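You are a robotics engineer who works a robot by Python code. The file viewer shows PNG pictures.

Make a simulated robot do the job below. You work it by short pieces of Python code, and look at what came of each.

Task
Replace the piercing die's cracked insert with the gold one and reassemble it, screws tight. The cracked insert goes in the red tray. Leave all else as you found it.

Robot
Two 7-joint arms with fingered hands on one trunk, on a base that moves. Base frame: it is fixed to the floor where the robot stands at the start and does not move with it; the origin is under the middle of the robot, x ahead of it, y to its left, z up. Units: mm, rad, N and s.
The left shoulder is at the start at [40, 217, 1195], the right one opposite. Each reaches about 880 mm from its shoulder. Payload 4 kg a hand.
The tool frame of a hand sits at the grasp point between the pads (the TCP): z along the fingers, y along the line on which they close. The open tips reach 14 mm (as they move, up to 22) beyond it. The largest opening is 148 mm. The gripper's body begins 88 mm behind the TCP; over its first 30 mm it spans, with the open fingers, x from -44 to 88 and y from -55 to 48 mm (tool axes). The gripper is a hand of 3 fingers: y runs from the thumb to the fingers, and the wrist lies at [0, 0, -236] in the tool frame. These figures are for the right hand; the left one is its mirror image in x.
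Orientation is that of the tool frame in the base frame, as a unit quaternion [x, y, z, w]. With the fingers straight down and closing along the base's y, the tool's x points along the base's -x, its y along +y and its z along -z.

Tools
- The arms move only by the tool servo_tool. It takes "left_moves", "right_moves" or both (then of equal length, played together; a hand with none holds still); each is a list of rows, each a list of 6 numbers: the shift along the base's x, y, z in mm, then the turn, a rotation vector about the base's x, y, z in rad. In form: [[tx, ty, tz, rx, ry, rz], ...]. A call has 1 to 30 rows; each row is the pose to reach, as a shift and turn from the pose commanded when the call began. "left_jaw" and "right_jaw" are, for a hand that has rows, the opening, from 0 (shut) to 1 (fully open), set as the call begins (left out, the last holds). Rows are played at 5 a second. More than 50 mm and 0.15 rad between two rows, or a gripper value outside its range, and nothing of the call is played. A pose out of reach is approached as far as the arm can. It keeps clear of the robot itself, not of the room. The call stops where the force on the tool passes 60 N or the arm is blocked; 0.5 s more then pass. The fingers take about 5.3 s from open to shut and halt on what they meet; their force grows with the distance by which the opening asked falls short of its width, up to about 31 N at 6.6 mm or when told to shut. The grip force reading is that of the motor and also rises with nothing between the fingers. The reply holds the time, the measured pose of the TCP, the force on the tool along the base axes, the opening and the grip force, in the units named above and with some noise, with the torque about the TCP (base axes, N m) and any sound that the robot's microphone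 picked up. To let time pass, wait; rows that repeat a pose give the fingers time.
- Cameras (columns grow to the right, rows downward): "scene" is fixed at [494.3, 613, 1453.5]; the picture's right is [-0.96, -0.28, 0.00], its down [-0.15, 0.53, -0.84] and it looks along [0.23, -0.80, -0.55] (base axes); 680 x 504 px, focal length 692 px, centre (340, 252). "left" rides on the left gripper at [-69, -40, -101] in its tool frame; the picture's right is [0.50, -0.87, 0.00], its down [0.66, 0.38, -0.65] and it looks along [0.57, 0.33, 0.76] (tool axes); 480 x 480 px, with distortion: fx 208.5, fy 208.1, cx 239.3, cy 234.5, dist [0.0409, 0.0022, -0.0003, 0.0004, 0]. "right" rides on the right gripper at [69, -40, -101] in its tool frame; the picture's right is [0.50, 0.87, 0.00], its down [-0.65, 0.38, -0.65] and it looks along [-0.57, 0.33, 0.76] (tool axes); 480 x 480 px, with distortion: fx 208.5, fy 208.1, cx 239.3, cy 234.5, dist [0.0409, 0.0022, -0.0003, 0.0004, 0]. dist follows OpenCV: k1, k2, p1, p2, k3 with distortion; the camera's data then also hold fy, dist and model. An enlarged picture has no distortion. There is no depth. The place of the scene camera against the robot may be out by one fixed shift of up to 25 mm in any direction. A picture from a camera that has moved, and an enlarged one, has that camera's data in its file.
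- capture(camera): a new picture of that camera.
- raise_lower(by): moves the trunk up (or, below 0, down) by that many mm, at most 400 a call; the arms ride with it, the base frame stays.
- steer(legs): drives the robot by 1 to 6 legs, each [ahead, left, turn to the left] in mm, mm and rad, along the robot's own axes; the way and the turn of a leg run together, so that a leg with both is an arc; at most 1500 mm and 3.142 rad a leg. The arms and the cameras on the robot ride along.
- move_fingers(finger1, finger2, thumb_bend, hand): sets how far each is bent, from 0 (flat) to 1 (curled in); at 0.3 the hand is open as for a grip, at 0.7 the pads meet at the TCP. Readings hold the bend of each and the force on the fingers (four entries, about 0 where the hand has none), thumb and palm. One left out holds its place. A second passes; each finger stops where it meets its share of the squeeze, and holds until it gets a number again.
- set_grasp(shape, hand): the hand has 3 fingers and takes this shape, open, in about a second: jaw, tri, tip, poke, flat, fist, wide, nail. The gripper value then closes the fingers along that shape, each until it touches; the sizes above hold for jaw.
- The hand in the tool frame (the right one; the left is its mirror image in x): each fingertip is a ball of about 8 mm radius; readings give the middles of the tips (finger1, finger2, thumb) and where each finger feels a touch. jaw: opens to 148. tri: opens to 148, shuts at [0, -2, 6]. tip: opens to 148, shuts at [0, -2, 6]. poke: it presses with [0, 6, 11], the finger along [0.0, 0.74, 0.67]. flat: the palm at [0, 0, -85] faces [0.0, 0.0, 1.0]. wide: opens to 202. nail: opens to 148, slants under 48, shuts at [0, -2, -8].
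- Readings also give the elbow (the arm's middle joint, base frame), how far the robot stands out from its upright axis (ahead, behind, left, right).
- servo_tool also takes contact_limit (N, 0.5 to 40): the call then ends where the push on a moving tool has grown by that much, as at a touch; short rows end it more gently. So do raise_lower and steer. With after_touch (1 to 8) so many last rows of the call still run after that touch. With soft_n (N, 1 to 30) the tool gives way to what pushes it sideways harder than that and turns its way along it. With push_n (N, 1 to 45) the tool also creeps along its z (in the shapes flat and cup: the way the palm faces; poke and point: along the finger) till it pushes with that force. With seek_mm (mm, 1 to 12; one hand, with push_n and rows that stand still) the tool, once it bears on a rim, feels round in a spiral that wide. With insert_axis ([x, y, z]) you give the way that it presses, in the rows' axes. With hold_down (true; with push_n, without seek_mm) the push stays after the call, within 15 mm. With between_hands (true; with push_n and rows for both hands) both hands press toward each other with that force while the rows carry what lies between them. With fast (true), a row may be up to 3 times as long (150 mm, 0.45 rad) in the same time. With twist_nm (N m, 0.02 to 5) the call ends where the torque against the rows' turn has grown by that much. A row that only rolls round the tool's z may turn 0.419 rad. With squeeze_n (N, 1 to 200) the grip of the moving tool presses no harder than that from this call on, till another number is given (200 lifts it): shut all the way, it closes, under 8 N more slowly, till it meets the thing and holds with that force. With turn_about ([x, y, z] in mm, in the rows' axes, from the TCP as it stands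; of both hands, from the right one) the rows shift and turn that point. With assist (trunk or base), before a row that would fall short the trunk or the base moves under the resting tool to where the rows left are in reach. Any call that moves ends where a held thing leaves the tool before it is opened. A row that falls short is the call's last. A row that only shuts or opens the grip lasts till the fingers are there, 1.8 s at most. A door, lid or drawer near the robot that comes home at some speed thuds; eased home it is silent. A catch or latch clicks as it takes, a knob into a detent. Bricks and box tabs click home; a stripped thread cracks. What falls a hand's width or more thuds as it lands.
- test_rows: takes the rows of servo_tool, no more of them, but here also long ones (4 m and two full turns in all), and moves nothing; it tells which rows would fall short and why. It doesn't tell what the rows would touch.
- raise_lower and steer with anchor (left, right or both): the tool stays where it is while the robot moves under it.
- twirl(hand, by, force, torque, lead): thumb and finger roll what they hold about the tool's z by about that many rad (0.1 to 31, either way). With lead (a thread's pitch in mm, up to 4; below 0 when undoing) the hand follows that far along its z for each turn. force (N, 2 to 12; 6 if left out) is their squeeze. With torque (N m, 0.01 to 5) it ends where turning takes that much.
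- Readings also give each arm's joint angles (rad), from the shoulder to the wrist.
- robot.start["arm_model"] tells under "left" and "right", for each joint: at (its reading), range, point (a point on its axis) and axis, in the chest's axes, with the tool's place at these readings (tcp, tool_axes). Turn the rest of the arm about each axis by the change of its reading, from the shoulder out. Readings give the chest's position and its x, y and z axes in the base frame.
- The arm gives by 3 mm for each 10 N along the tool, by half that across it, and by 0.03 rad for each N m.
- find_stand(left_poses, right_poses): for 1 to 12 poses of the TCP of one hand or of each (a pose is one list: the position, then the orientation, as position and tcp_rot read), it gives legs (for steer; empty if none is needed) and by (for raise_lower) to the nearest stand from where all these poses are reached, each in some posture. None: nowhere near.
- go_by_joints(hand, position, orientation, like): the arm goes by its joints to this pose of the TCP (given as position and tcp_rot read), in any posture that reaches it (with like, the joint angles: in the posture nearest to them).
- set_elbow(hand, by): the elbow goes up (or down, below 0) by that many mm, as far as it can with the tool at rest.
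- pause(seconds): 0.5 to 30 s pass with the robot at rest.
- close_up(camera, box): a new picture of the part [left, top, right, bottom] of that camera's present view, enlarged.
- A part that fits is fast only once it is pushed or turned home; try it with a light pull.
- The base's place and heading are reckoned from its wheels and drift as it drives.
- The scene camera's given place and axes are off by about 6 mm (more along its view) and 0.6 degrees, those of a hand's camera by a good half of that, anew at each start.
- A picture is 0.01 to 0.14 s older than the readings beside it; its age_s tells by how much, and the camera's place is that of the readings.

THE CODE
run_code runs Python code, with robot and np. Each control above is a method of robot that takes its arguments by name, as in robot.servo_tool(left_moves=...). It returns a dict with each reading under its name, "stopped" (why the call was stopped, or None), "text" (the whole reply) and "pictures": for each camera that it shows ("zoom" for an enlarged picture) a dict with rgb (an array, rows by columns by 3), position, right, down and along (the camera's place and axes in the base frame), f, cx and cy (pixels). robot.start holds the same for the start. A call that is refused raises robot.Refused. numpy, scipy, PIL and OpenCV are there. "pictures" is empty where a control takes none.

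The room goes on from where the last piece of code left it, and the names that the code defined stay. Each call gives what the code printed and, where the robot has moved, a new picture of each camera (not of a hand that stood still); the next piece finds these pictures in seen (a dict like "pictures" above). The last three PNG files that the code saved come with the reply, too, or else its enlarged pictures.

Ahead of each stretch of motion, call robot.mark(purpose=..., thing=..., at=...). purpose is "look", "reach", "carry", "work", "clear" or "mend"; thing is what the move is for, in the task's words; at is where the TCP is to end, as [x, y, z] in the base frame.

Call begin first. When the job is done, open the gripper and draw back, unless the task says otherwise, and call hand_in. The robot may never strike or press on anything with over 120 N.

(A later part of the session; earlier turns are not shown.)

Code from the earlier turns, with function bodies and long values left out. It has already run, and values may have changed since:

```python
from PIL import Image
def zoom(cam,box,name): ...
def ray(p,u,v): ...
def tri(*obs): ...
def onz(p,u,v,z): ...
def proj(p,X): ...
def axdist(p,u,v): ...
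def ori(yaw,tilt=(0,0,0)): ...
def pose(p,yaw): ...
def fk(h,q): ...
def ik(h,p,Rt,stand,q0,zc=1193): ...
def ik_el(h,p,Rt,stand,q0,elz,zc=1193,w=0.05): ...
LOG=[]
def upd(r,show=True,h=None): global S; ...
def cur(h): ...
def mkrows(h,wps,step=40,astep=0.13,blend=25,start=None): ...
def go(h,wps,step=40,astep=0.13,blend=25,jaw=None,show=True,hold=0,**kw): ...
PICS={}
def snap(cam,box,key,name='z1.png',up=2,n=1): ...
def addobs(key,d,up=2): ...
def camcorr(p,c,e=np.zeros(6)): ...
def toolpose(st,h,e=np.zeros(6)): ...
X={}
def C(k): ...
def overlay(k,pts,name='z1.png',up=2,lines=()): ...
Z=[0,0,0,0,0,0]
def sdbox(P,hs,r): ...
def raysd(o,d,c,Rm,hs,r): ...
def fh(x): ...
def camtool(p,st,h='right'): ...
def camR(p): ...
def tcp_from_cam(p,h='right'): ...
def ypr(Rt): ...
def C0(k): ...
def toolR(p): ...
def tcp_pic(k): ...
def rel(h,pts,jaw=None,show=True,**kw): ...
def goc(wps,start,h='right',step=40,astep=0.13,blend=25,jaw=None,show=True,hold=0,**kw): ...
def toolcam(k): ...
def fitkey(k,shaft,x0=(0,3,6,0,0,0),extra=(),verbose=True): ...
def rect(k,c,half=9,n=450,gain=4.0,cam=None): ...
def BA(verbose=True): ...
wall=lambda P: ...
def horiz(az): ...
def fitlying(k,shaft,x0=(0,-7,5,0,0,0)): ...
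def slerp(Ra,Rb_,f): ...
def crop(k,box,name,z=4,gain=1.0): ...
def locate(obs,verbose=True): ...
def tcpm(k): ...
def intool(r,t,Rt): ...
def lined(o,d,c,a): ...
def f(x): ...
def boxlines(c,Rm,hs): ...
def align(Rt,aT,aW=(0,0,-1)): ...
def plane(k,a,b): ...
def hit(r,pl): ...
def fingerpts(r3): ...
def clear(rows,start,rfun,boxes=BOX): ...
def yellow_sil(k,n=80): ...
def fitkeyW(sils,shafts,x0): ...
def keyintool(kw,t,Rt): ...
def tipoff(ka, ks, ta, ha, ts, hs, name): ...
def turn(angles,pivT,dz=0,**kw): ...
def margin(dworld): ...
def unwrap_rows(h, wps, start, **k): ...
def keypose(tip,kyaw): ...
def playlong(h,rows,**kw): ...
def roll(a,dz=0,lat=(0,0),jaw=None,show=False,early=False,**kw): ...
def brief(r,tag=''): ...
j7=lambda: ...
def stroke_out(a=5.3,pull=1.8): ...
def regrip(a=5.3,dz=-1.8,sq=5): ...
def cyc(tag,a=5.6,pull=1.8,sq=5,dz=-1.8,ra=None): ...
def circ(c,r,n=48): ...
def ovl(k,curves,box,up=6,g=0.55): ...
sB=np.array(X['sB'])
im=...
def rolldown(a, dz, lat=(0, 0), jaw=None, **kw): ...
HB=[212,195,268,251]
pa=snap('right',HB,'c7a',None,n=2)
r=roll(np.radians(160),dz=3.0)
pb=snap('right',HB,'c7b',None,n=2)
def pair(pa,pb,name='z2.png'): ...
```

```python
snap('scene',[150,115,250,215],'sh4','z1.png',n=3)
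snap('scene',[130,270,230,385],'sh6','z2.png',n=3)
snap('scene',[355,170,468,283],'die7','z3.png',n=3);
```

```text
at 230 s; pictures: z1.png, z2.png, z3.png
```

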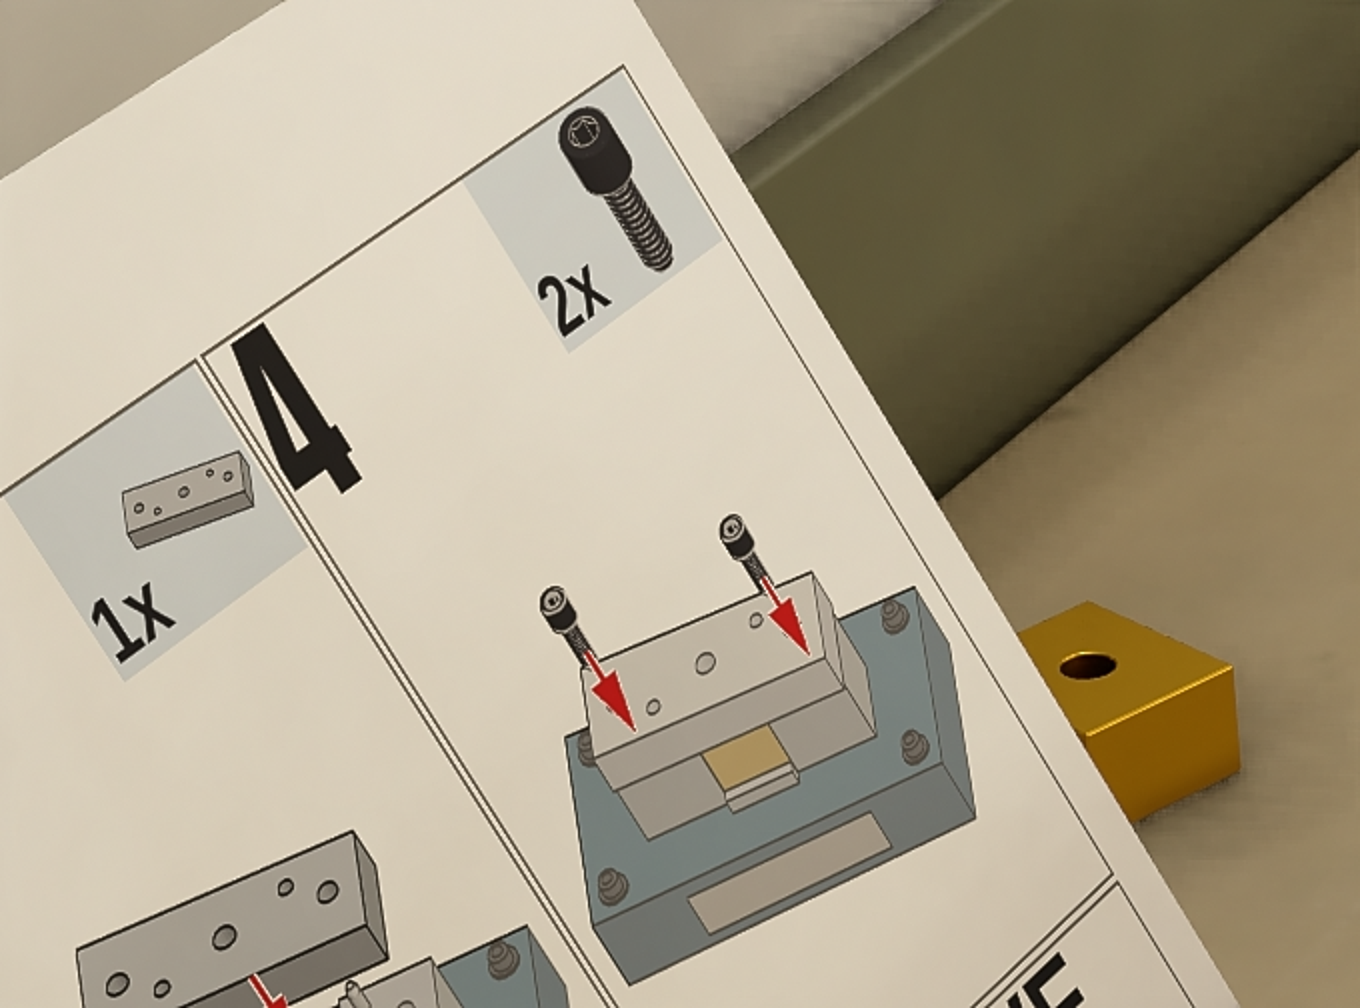

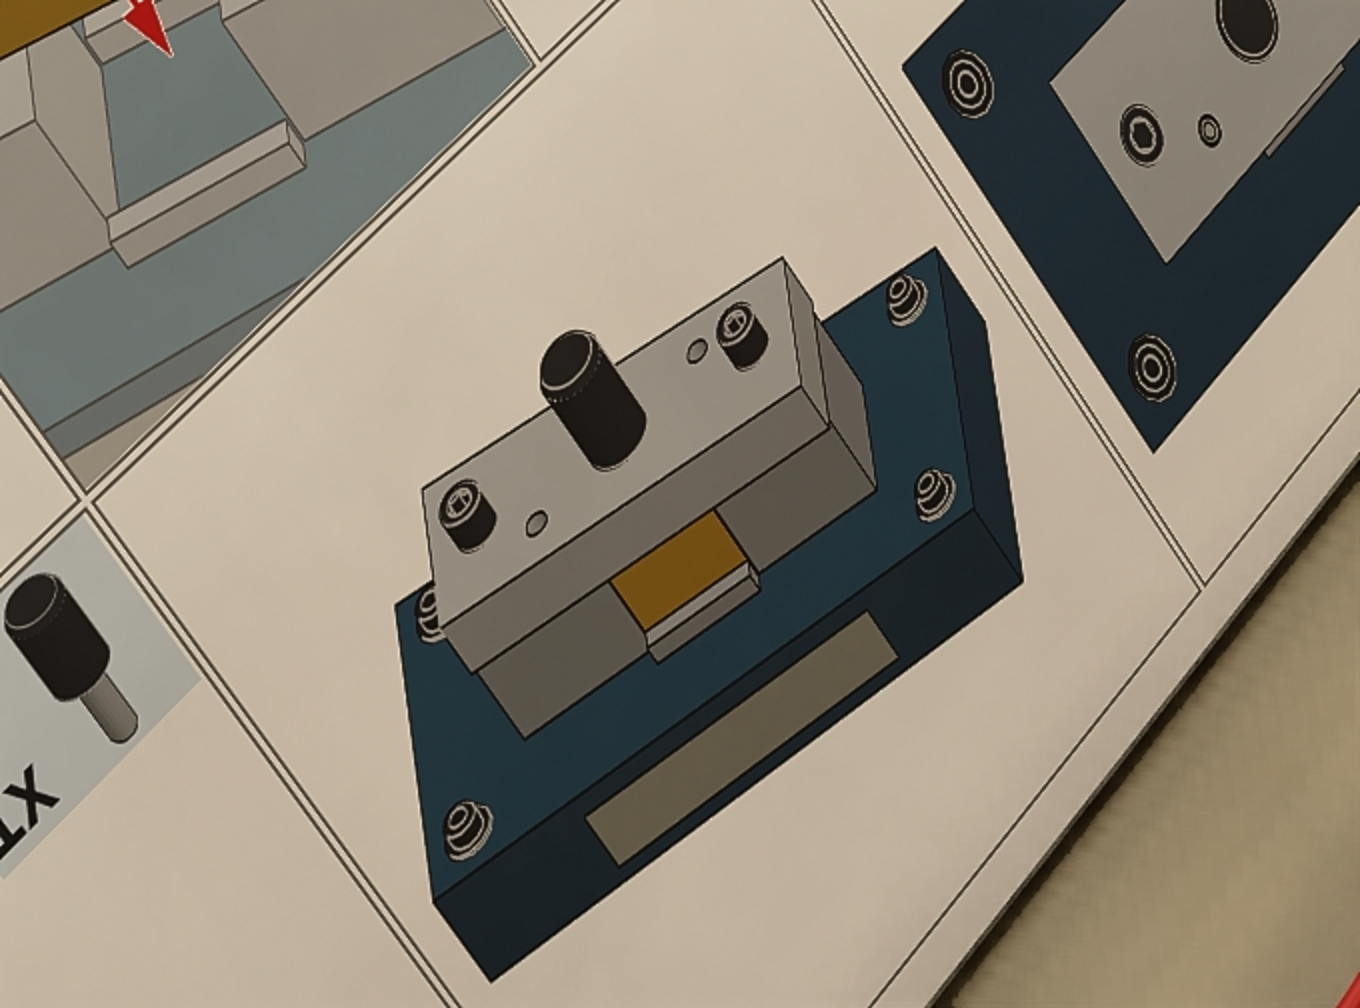

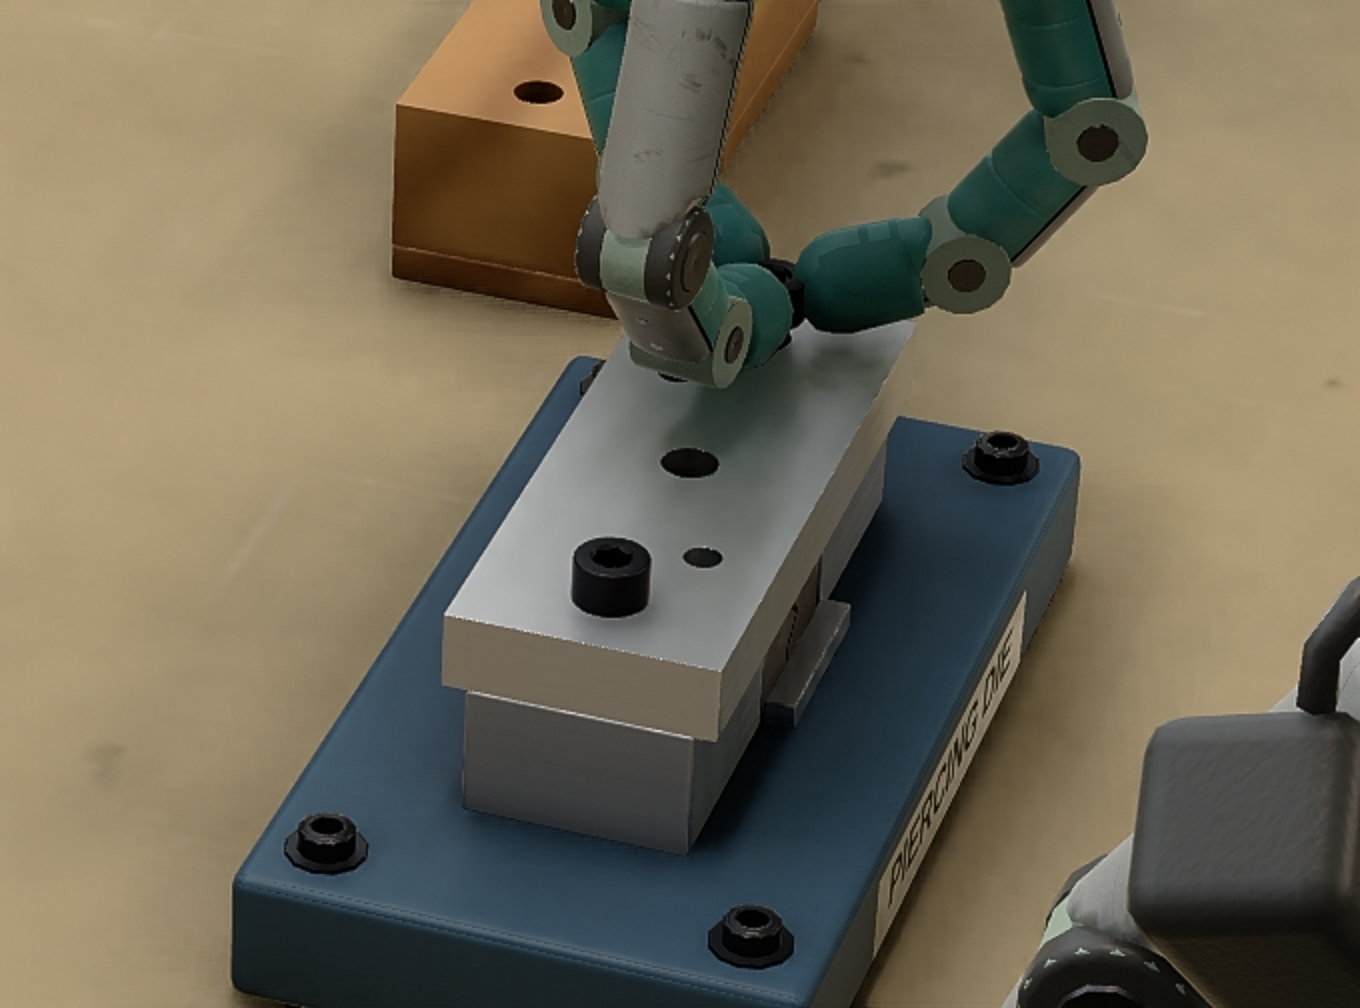

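```python
p=snap('scene',[138,92,251,176],'sh4b',None,n=6)
ovl('sh4b',[],[290,190,390,300],up=9,g=0.6).save('z1.png')
c=C('die7')
for nm,uv in (('p_nl',(442,686)),('p_nr',(718,741))):
    P=np.array(X[nm]);zs=np.arange(890,905,.05);e=[np.linalg.norm(proj(c,[P[0],P[1],z])*2-uv) for z in zs];print(nm,proj(c,P)*2,zs[np.argmin(e)],min(e))
for L in LOG[-32:]:
    print(L['time'],L['right_position'],L['right_joint angles'][6],L['right_force'],L['right_moment'],L['right_finger forces'],L['right_gripper_width'],L['stopped'],L.get('heard',''))
```

```text
p_nl [444.15 615.21] 899.3999999999915 0.7170271860362183
p_nr [721.98 672.04] 900.0499999999909 0.8712291381576767
136.7 [628.6, -555.6, 1096.9] -0.037 [0.0, -0.2, -0.4] [-0.01, 0.0, 0.0] [0.1, 0.0, 0.1, 0.0, 0.1, 0.0] 119.9 None 
142.6 [620.4, -349.3, 1075.6] 0.897 [0.1, 0.2, -0.4] [0.02, -0.02, 0.0] [0.0, 0.0, 0.0, 0.0, 0.1, 0.0] 119.9 None 
143.5 [620.4, -349.3, 1075.6] 0.897 [0.1, -0.4, 0.0] [-0.01, -0.01, -0.02] [0.1, 0.0, 0.0, 0.0, 0.0, 0.0] 145.9 None 
146.9 [621.5, -338.4, 944.6] 1.15 [-0.1, 0.6, 1.1] [0.0, 0.03, -0.02] [0.0, 0.0, 0.0, 0.0, 0.0, 0.0] 29.4 None 
149.7 [619.3, -337.9, 912.4] 1.192 [-0.1, -0.1, 1.1] [-0.01, 0.01, 0.0] [0.1, 0.0, 0.0, 0.0, 0.6, 0.0] 18.0 stopped in row 10 (right hand): the force on the tool changed by as much as was asked; the commanded pose now lies on the row's line, as far along as the tool got 
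165.4 [620.9, -337.6, 914.7] -1.943 [0.0, 1.0, 0.0] [-0.02, 0.01, 0.03] [0.1, 0.0, 0.0, 0.0, 0.0, 0.0] 17.2 None 
165.9 [621.0, -337.3, 913.1] -1.939 [-0.2, -0.1, 0.1] [0.0, 0.01, 0.01] [0.0, 0.0, 0.0, 0.0, 0.0, 0.0] 17.5 None 
179.8 [620.5, -337.9, 920.6] -2.637 [1.0, 0.7, 0.3] [-0.01, 0.0, -0.01] [1.1, 1.6, 0.1, 0.0, 0.3, 0.0] 9.3 it has come off its thread and is still held 
180.8 [620.0, -338.1, 920.4] -2.637 [0.8, -1.1, -0.6] [-0.04, 0.0, 0.0] [0.1, 0.0, 0.0, 0.0, 0.0, 0.1] 17.8 None 
184.3 [620.1, -336.8, 912.9] 2.513 [0.1, -1.0, 0.0] [0.02, 0.02, -0.01] [0.0, 0.1, 0.0, 0.0, 0.0, 0.1] 18.7 None 
185.4 [620.0, -336.4, 913.0] 2.51 [-0.8, 0.1, 0.9] [-0.01, -0.04, -0.01] [3.8, 4.1, 0.0, 0.0, 3.4, 0.1] 9.9 None 
188.7 [621.5, -338.0, 915.7] -2.457 [-0.7, 0.3, 0.9] [0.0, -0.02, -0.02] [4.6, 3.5, 0.0, 0.0, 4.1, 0.0] 9.9 None 
189.9 [621.4, -338.0, 915.3] -2.454 [0.2, 0.1, -0.4] [0.01, 0.02, -0.01] [0.0, 0.0, 0.1, 0.0, 0.0, 0.0] 18.5 None 
193.4 [620.2, -337.1, 913.3] 2.772 [0.2, -0.3, -0.7] [-0.03, -0.03, -0.02] [0.1, 0.1, 0.0, 0.0, 0.0, 0.0] 18.2 None 
194.7 [620.1, -337.3, 913.1] 2.768 [1.3, -0.1, -0.2] [0.0, -0.02, -0.03] [2.6, 2.7, 0.0, 0.0, 3.6, 0.1] 8.8 None 
198.2 [621.4, -337.2, 917.3] -2.457 [0.6, -0.4, 1.1] [-0.02, 0.04, -0.03] [3.3, 3.1, 0.0, 0.0, 3.5, 0.0] 8.8 None 
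199.3 [621.3, -337.2, 916.8] -2.454 [0.1, -0.1, -0.1] [0.01, 0.02, 0.03] [0.0, 0.1, 0.1, 0.0, 0.1, 0.0] 18.1 None 
202.8 [621.7, -337.5, 914.3] 2.779 [-0.7, 0.6, -1.0] [0.0, 0.0, 0.01] [0.0, 0.0, 0.1, 0.0, 0.0, 0.0] 18.5 None 
203.8 [621.5, -336.5, 915.1] 2.777 [0.0, 0.5, 0.0] [0.0, 0.0, 0.05] [3.4, 3.3, 0.1, 0.1, 3.6, 0.0] 11.1 None 
207.4 [620.9, -337.5, 918.5] -2.452 [0.4, 0.3, -0.1] [0.02, -0.01, 0.04] [3.6, 2.9, 0.0, 0.1, 3.5, 0.0] 9.9 None 
208.5 [620.9, -337.5, 918.6] -2.449 [0.3, 0.6, 1.0] [0.02, 0.03, -0.02] [0.1, 0.0, 0.0, 0.0, 0.0, 0.0] 17.9 None 
212.0 [620.1, -336.9, 916.3] 2.794 [0.3, -0.9, -1.0] [0.04, -0.04, -0.01] [0.0, 0.0, 0.0, 0.0, 0.0, 0.0] 18.3 None 
213.4 [620.0, -337.0, 916.3] 2.793 [-0.2, -0.2, 0.1] [0.0, -0.02, 0.01] [2.0, 2.3, 0.1, 0.0, 3.2, 0.0] 9.2 None 
217.0 [620.3, -336.6, 919.0] -2.456 [-0.6, -0.5, 1.4] [-0.01, 0.01, -0.05] [2.5, 2.9, 0.0, 0.1, 3.3, 0.1] 9.8 None 
218.2 [620.3, -336.6, 918.6] -2.454 [-0.2, 0.1, -0.3] [-0.01, -0.02, 0.0] [0.1, 0.0, 0.1, 0.1, 0.0, 0.0] 18.3 None 
220.2 [621.5, -338.1, 913.7] -0.25 [0.3, 0.7, -0.3] [0.01, 0.0, 0.02] [0.1, 0.0, 0.0, 0.0, 0.0, 0.0] 18.6 None 
221.3 [621.5, -337.6, 913.4] -0.251 [-0.4, -0.4, -0.4] [-0.03, 0.02, 0.02] [4.4, 4.7, 0.0, 0.1, 4.1, 0.1] 10.6 None 
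222.8 [621.5, -337.8, 936.1] -0.276 [-0.6, -0.2, -0.4] [0.0, -0.02, -0.02] [0.0, 0.0, 0.0, 0.1, 0.0, 0.0] 0.7 stopped in row 6 (right hand): the held thing left the tool; the commanded pose is now the measured one 
223.8 [621.4, -337.9, 936.3] -0.276 [-0.8, 0.5, -0.2] [0.0, -0.04, 0.0] [0.0, 0.0, 0.1, 0.0, 0.1, 0.1] 18.9 None 
226.4 [621.4, -337.0, 911.7] 2.33 [-0.6, 0.2, 1.1] [0.05, 0.03, 0.0] [0.7, 0.9, 0.0, 0.0, 0.1, 0.0] 19.3 None 
227.5 [621.1, -337.6, 912.0] 2.33 [0.8, 0.1, 0.3] [-0.01, 0.01, -0.03] [6.1, 7.0, 0.0, 0.0, 6.5, 0.1] 10.7 None 
229.7 [621.1, -338.3, 916.3] -0.253 [-0.1, -0.6, 2.7] [0.0, -0.02, -0.02] [6.2, 5.6, 0.0, 0.1, 4.5, 0.0] 10.7 None
at 230 s; pictures: z1.png
```

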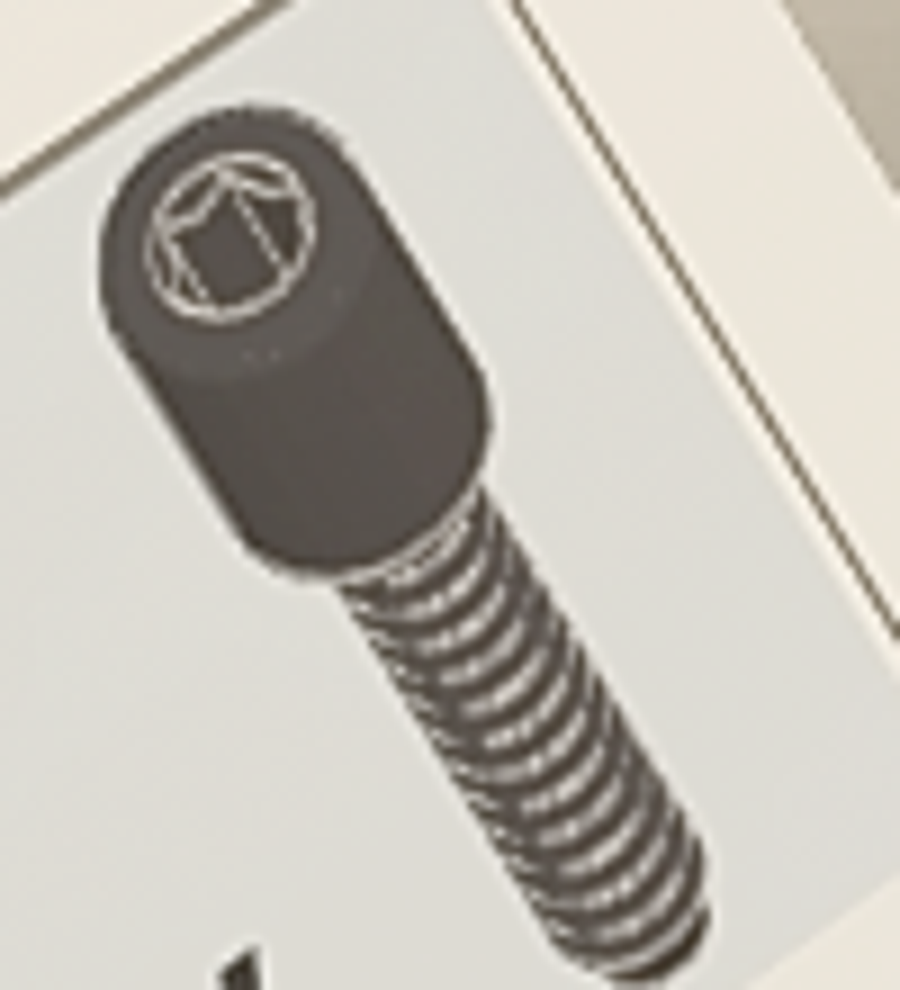

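```python
robot.mark(purpose='mend',thing='first screw: firmer centred grip, light pull',at=[621.3,-338.7,914])
rel('right',[Z],jaw=0.125,show=False)
r=rel('right',[[0.2,-0.5,-2.5],[0.3,-0.8,-3.6]],show=False);brief(r,'down')
r=rel('right',[Z,Z,Z],jaw=0,squeeze_n=20,show=False);brief(r,'grip');print(r['right_fingertips'],r.get('right_mean force'),r['right_finger_force'])
pa=snap('right',HB,'c8a',None,n=2)
r=rel('right',[[0,0,1],[0,0,2],[0,0,2],[0,0,2],[0,0,2]],show=False);brief(r,'pull');print(r['right_fingertips'],r.get('right_mean force'))
pb=snap('right',HB,'c8b',None,n=2)
pair(pa,pb);snap('scene',[395,180,455,225],'c8s','z1.png',n=2);
```

```text
down t 232.0 [621.3, -337.9, 913.2] j7 -0.25 F [-0.4, 0.0, 1.7] Mz 0.02 w 18.5 ff [0.9, 0.2, 0.0, 0.1, 0.5, 0.1] [[15.2, 7.7, -1.1], None, [0.2, -16.9, -0.6]] None  []
grip t 233.3 [621.8, -337.7, 913.0] j7 -0.25 F [2.0, 0.1, 0.8] Mz 0.01 w 8.6 ff [11.7, 14.8, 0.1, 0.1, 15.4, 0.0] [[3.7, 2.6, -8.9], [-7.0, 4.2, -9.0], [-1.0, -7.4, -7.6]] None  []
[[9.3, 5.2, -9.8], [-9.9, 6.8, -9.8], [0.2, -10.1, -9.1]] [0.72, -0.21, 1.3] 14.6
pull t 234.8 [621.6, -338.3, 915.5] j7 -0.253 F [3.2, -0.8, 3.4] Mz 0.04 w 8.1 ff [28.7, 39.6, 0.0, 0.0, 31.0, 0.1] [[3.6, 2.0, -3.7], [-6.0, 3.0, -4.0], [-0.8, -5.8, -4.2]] None  []
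[[7.9, 3.3, -10.9], [-8.5, 5.8, -9.6], [0.1, -10.2, -9.3]] [3.24, -0.25, 1.4]
at 235 s; pictures: scene, z2.png, z1.png
```

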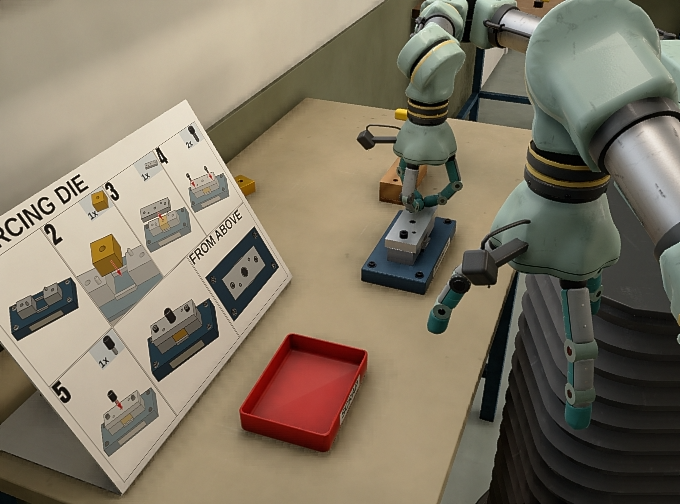

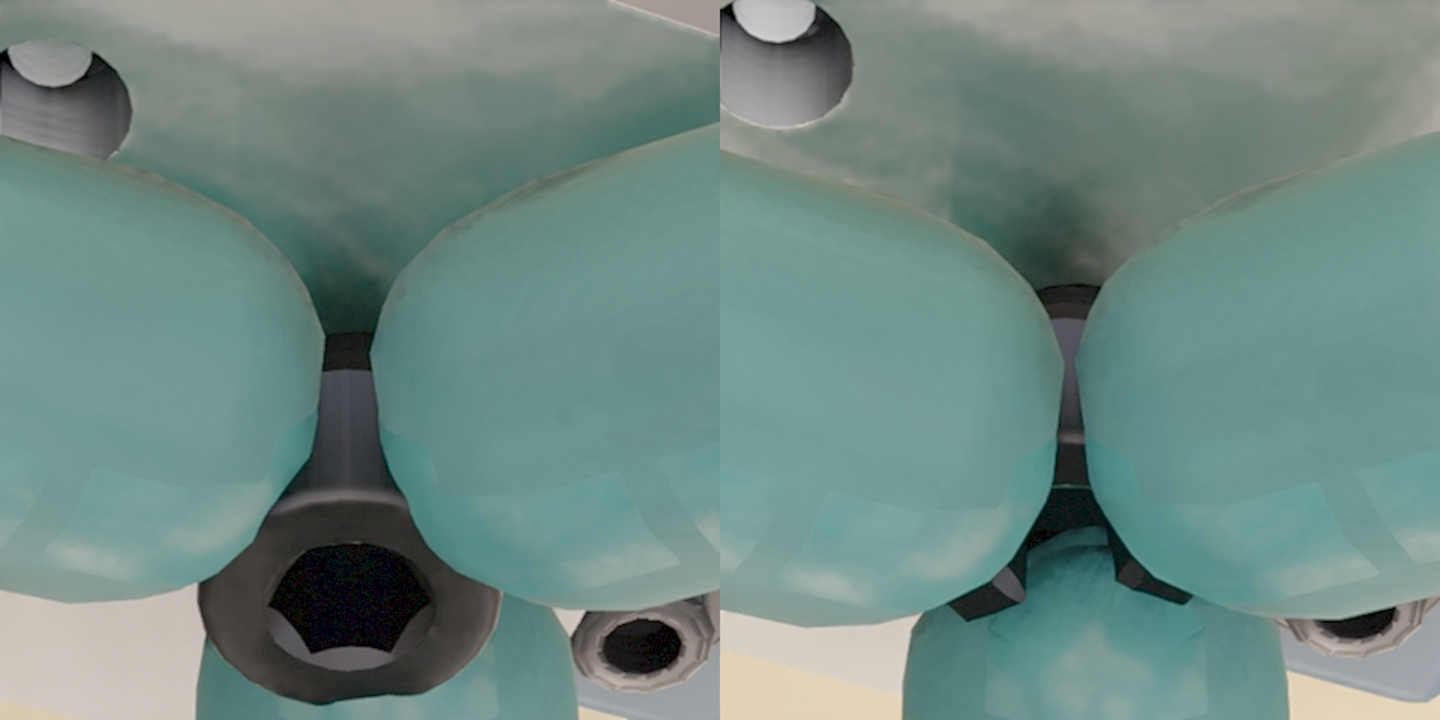

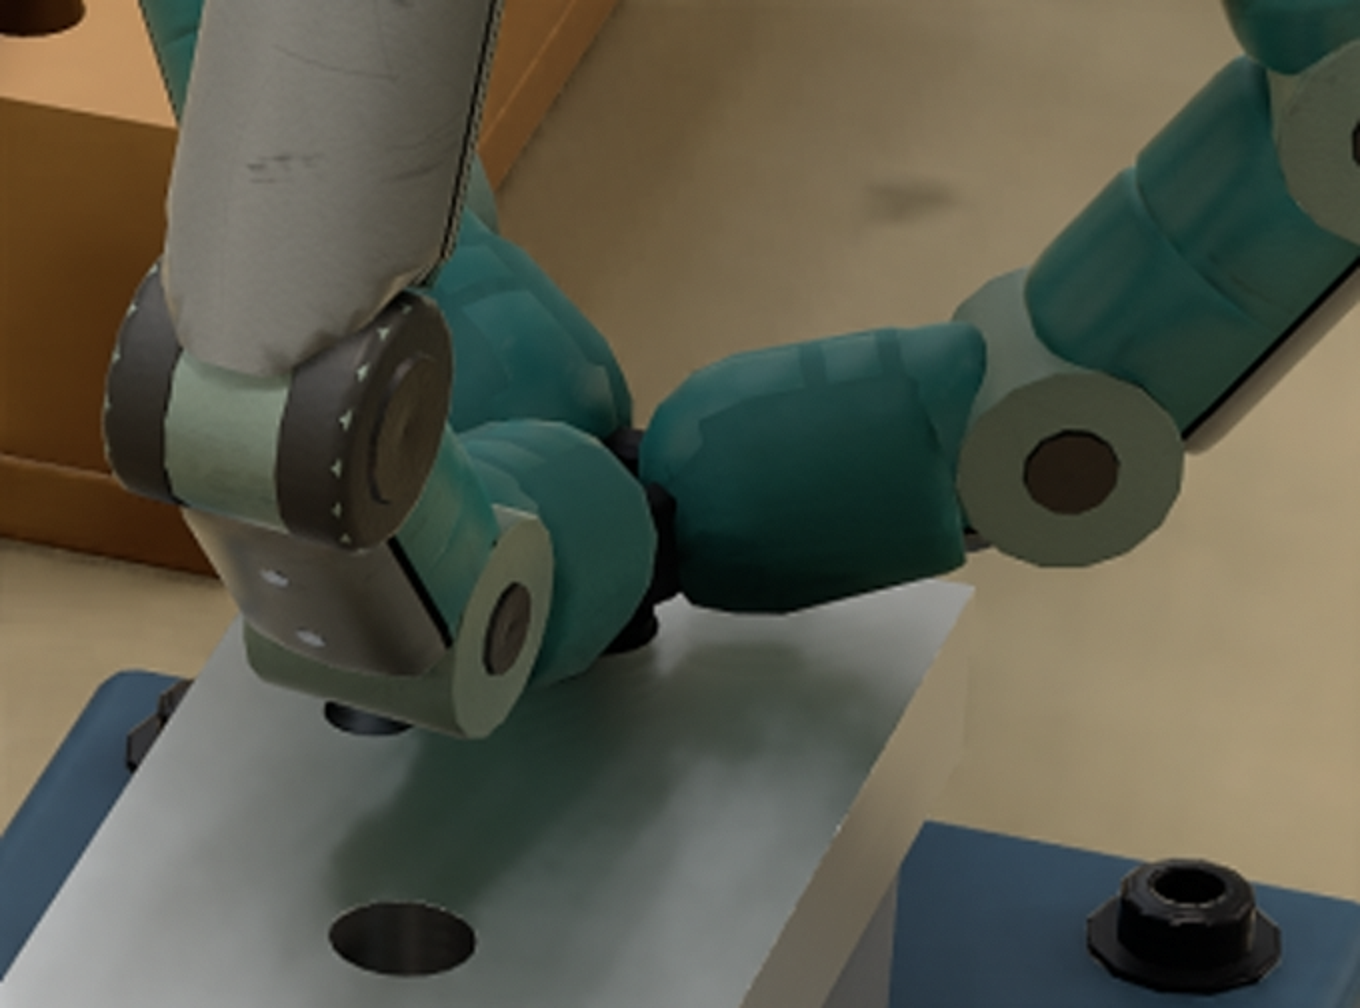

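```python
robot.mark(purpose='mend',thing='first screw: change to the fingertip pinch',at=[621.3,-338.3,927.5])
r=rel('right',[Z],jaw=0.14,squeeze_n=8,show=False);brief(r,'open')
snap('scene',[395,180,455,225],'c9s','z3.png',n=2)
r=rel('right',[[0,0,10],[0,0,24],[0,0,30]],show=False);brief(r,'up')
upd(robot.set_grasp(shape='tip',hand='right'),h='right')
r=rel('right',[Z,Z,Z],jaw=0.15,show=False);brief(r,'narrow');print(r['right_fingertips'])
snap('right',[140,130,340,330],'c10a','z2.png',n=2);snap('scene',[395,175,455,220],'c10s','z1.png',n=2);
```

```text
open t 236.5 [621.6, -338.2, 915.4] j7 -0.255 F [-1.3, -0.1, 0.4] Mz 0.03 w 19.9 ff [0.1, 0.0, 0.0, 0.0, 0.0, 0.0] None None  []
up t 237.6 [620.9, -338.3, 943.2] j7 -0.283 F [0.0, -0.4, 0.0] Mz 0.03 w 20.7 ff [0.0, 0.1, 0.1, 0.1, 0.0, 0.1] None None  []
t 238.5 stopped: None
  right [620.8, -338.2, 943.2] ypr [164.49   0.11   0.02] F [0.2, 0.0, 0.6] M [-0.02, -0.01, -0.01] w 142.4 gf 0.0
    tips [[70.3, 40.8, 5.2], [-70.4, 40.4, 6.6], [0.1, -80.5, 6.8]] bend [0.31, 0.31, 0.32] ff [0.0, 0.0, 0.0, 0.0, 0.1, 0.0] q [1.733, 0.944, -1.567, 2.325, -2.049, 1.955, -0.283]
narrow t 241.9 [620.8, -338.3, 943.2] j7 -0.283 F [0.2, -0.1, -0.6] Mz -0.01 w 21.8 ff [0.0, 0.1, 0.0, 0.1, 0.1, 0.0] None None  []
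[[16.2, 8.9, 6.0], [-15.6, 9.3, 6.5], [0.2, -19.0, 5.7]]
at 242 s; pictures: scene, right, z3.png, z2.png, z1.png
```

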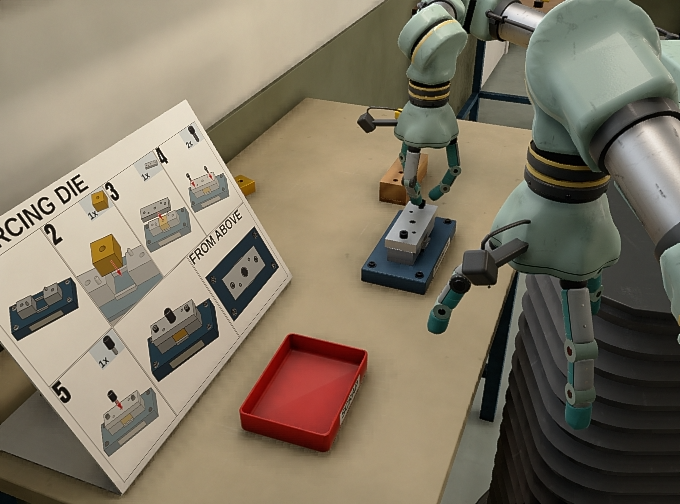

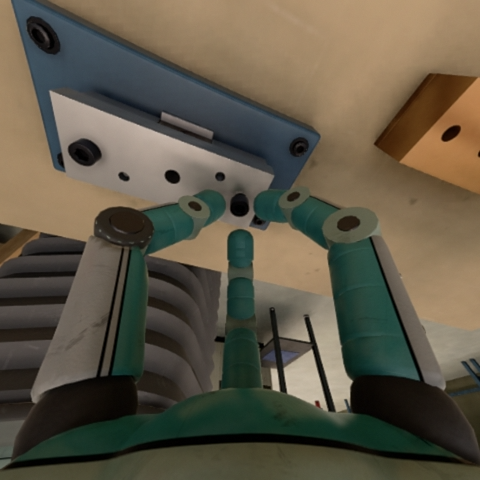

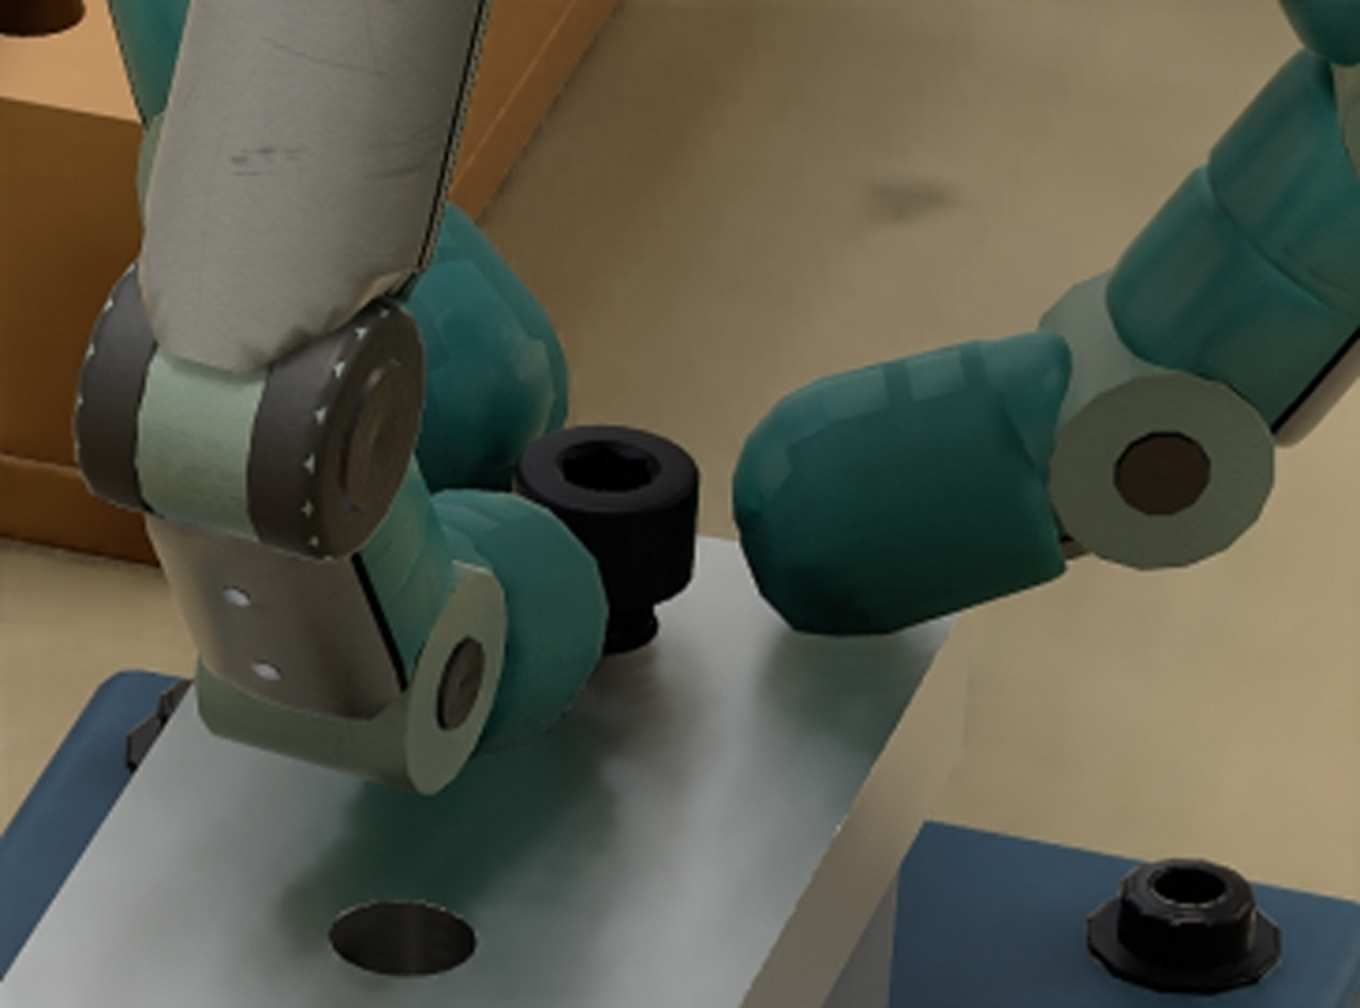

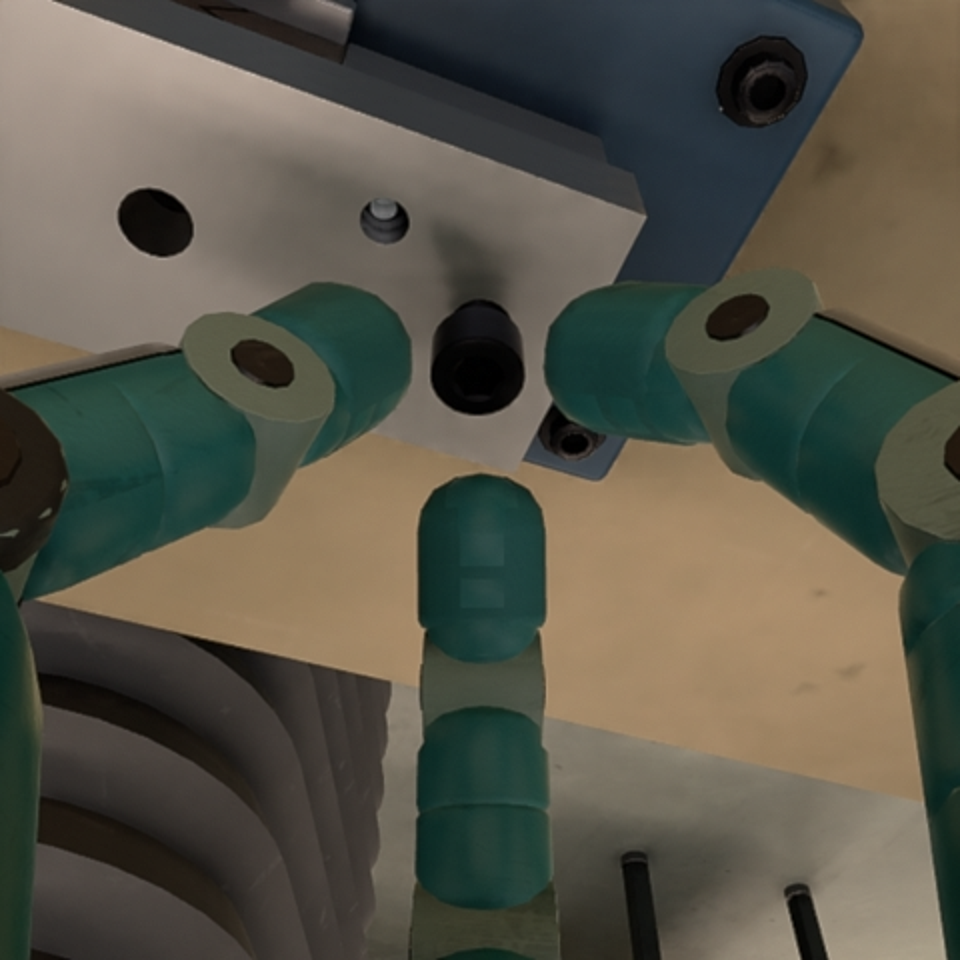

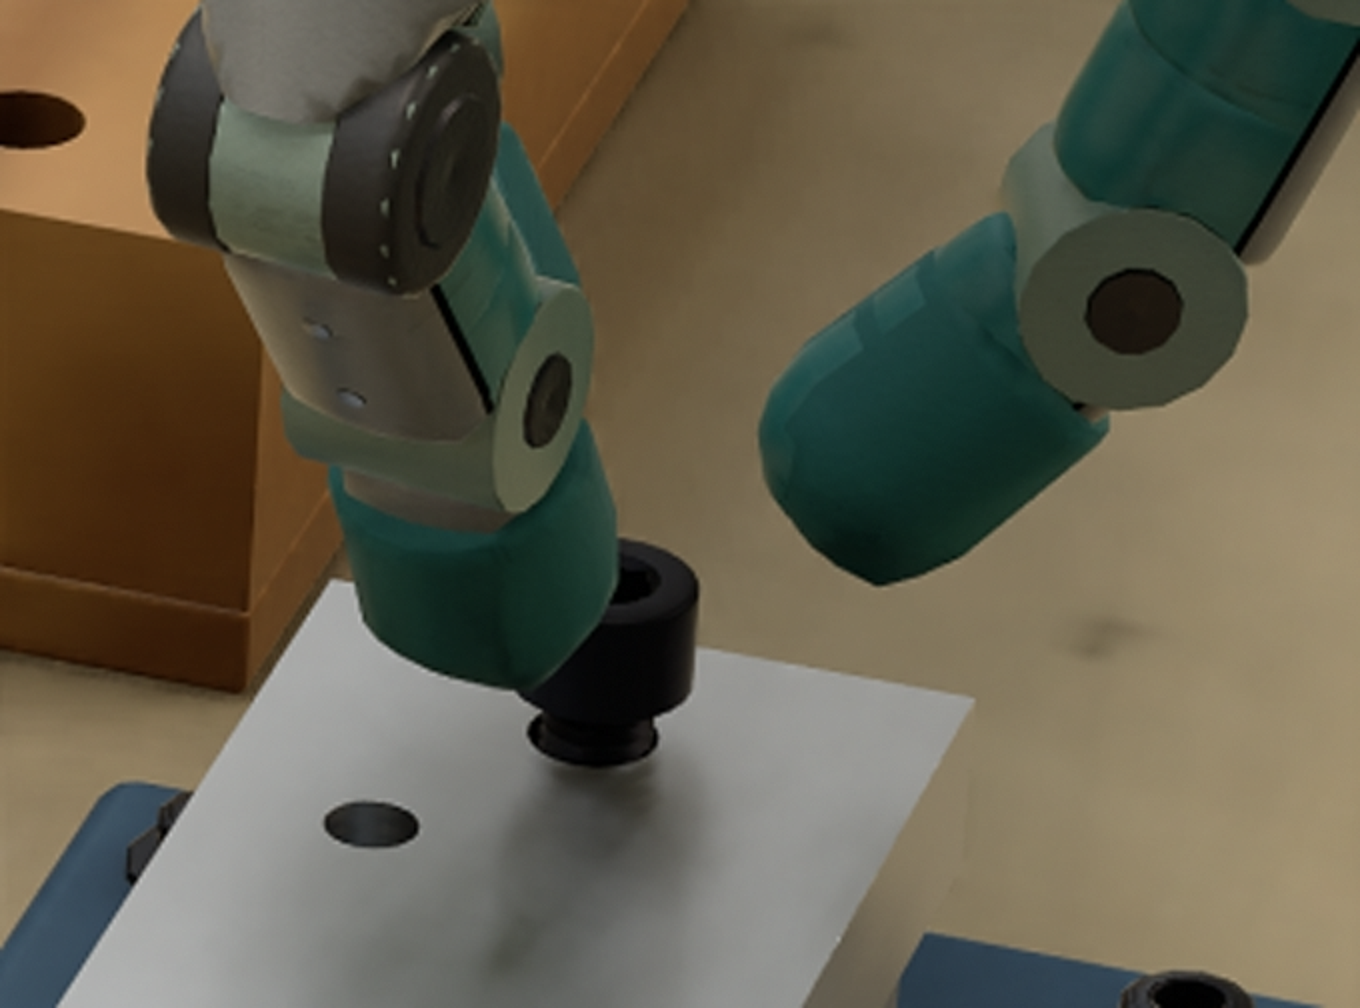

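```python
r=rel('right',[[0.1,-0.1,-5],[0.2,-0.2,-10],[0.3,-0.3,-13],[0.3,-0.3,-15],[0.3,-0.3,-16],[0.3,-0.3,-16.6]],contact_limit=1.5,show=False);brief(r,'down')
r=rel('right',[Z,Z,Z],jaw=0,squeeze_n=10,show=False);brief(r,'grip');print(r['right_fingertips'],r.get('right_mean force'),r['right_finger_force'])
HT=[212,178,268,234]
pa=snap('right',HT,'c11a',None,n=2);snap('scene',[395,180,455,225],'c11s0','z3.png',n=2)
r=rel('right',[[0,0,1.5]],contact_limit=2,show=False);brief(r,'pull');print(r['right_fingertips'],r.get('right_mean force'))
pb=snap('right',HT,'c11b',None,n=2)
pair(pa,pb);snap('scene',[395,180,455,225],'c11s','z1.png',n=2);
```

```text
down t 243.3 [621.8, -338.8, 928.3] j7 -0.269 F [1.2, 0.4, 1.2] Mz 0.0 w 22.0 ff [0.8, 0.8, 0.0, 0.0, 0.0, 0.1] [[15.2, 8.8, 14.7], [-15.1, 8.4, 14.9], None] None  []
grip t 244.9 [623.2, -338.7, 927.6] j7 -0.272 F [1.1, 0.0, 2.1] Mz -0.01 w 8.9 ff [8.5, 9.7, 0.0, 0.0, 9.4, 0.0] [[2.3, 1.9, 6.7], [-7.9, 2.5, 6.5], [-0.5, -6.9, 6.5]] None  []
[[8.3, 3.6, 4.7], [-11.0, 6.7, 5.9], [-0.1, -11.8, 5.9]] [0.43, -0.19, 2.68] 9.8
pull t 245.4 [622.7, -338.5, 929.1] j7 -0.271 F [1.3, 0.5, -0.3] Mz 0.03 w 8.8 ff [7.7, 8.9, 0.1, 0.0, 9.4, 0.1] [[3.8, 2.3, 7.1], [-5.6, 2.5, 7.0], [-0.5, -7.2, 6.5]] None  []
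[[7.9, 4.8, 5.3], [-11.0, 6.4, 6.2], [-0.1, -11.8, 5.9]] None
at 245 s; pictures: scene, right, z3.png, z2.png, z1.png
```

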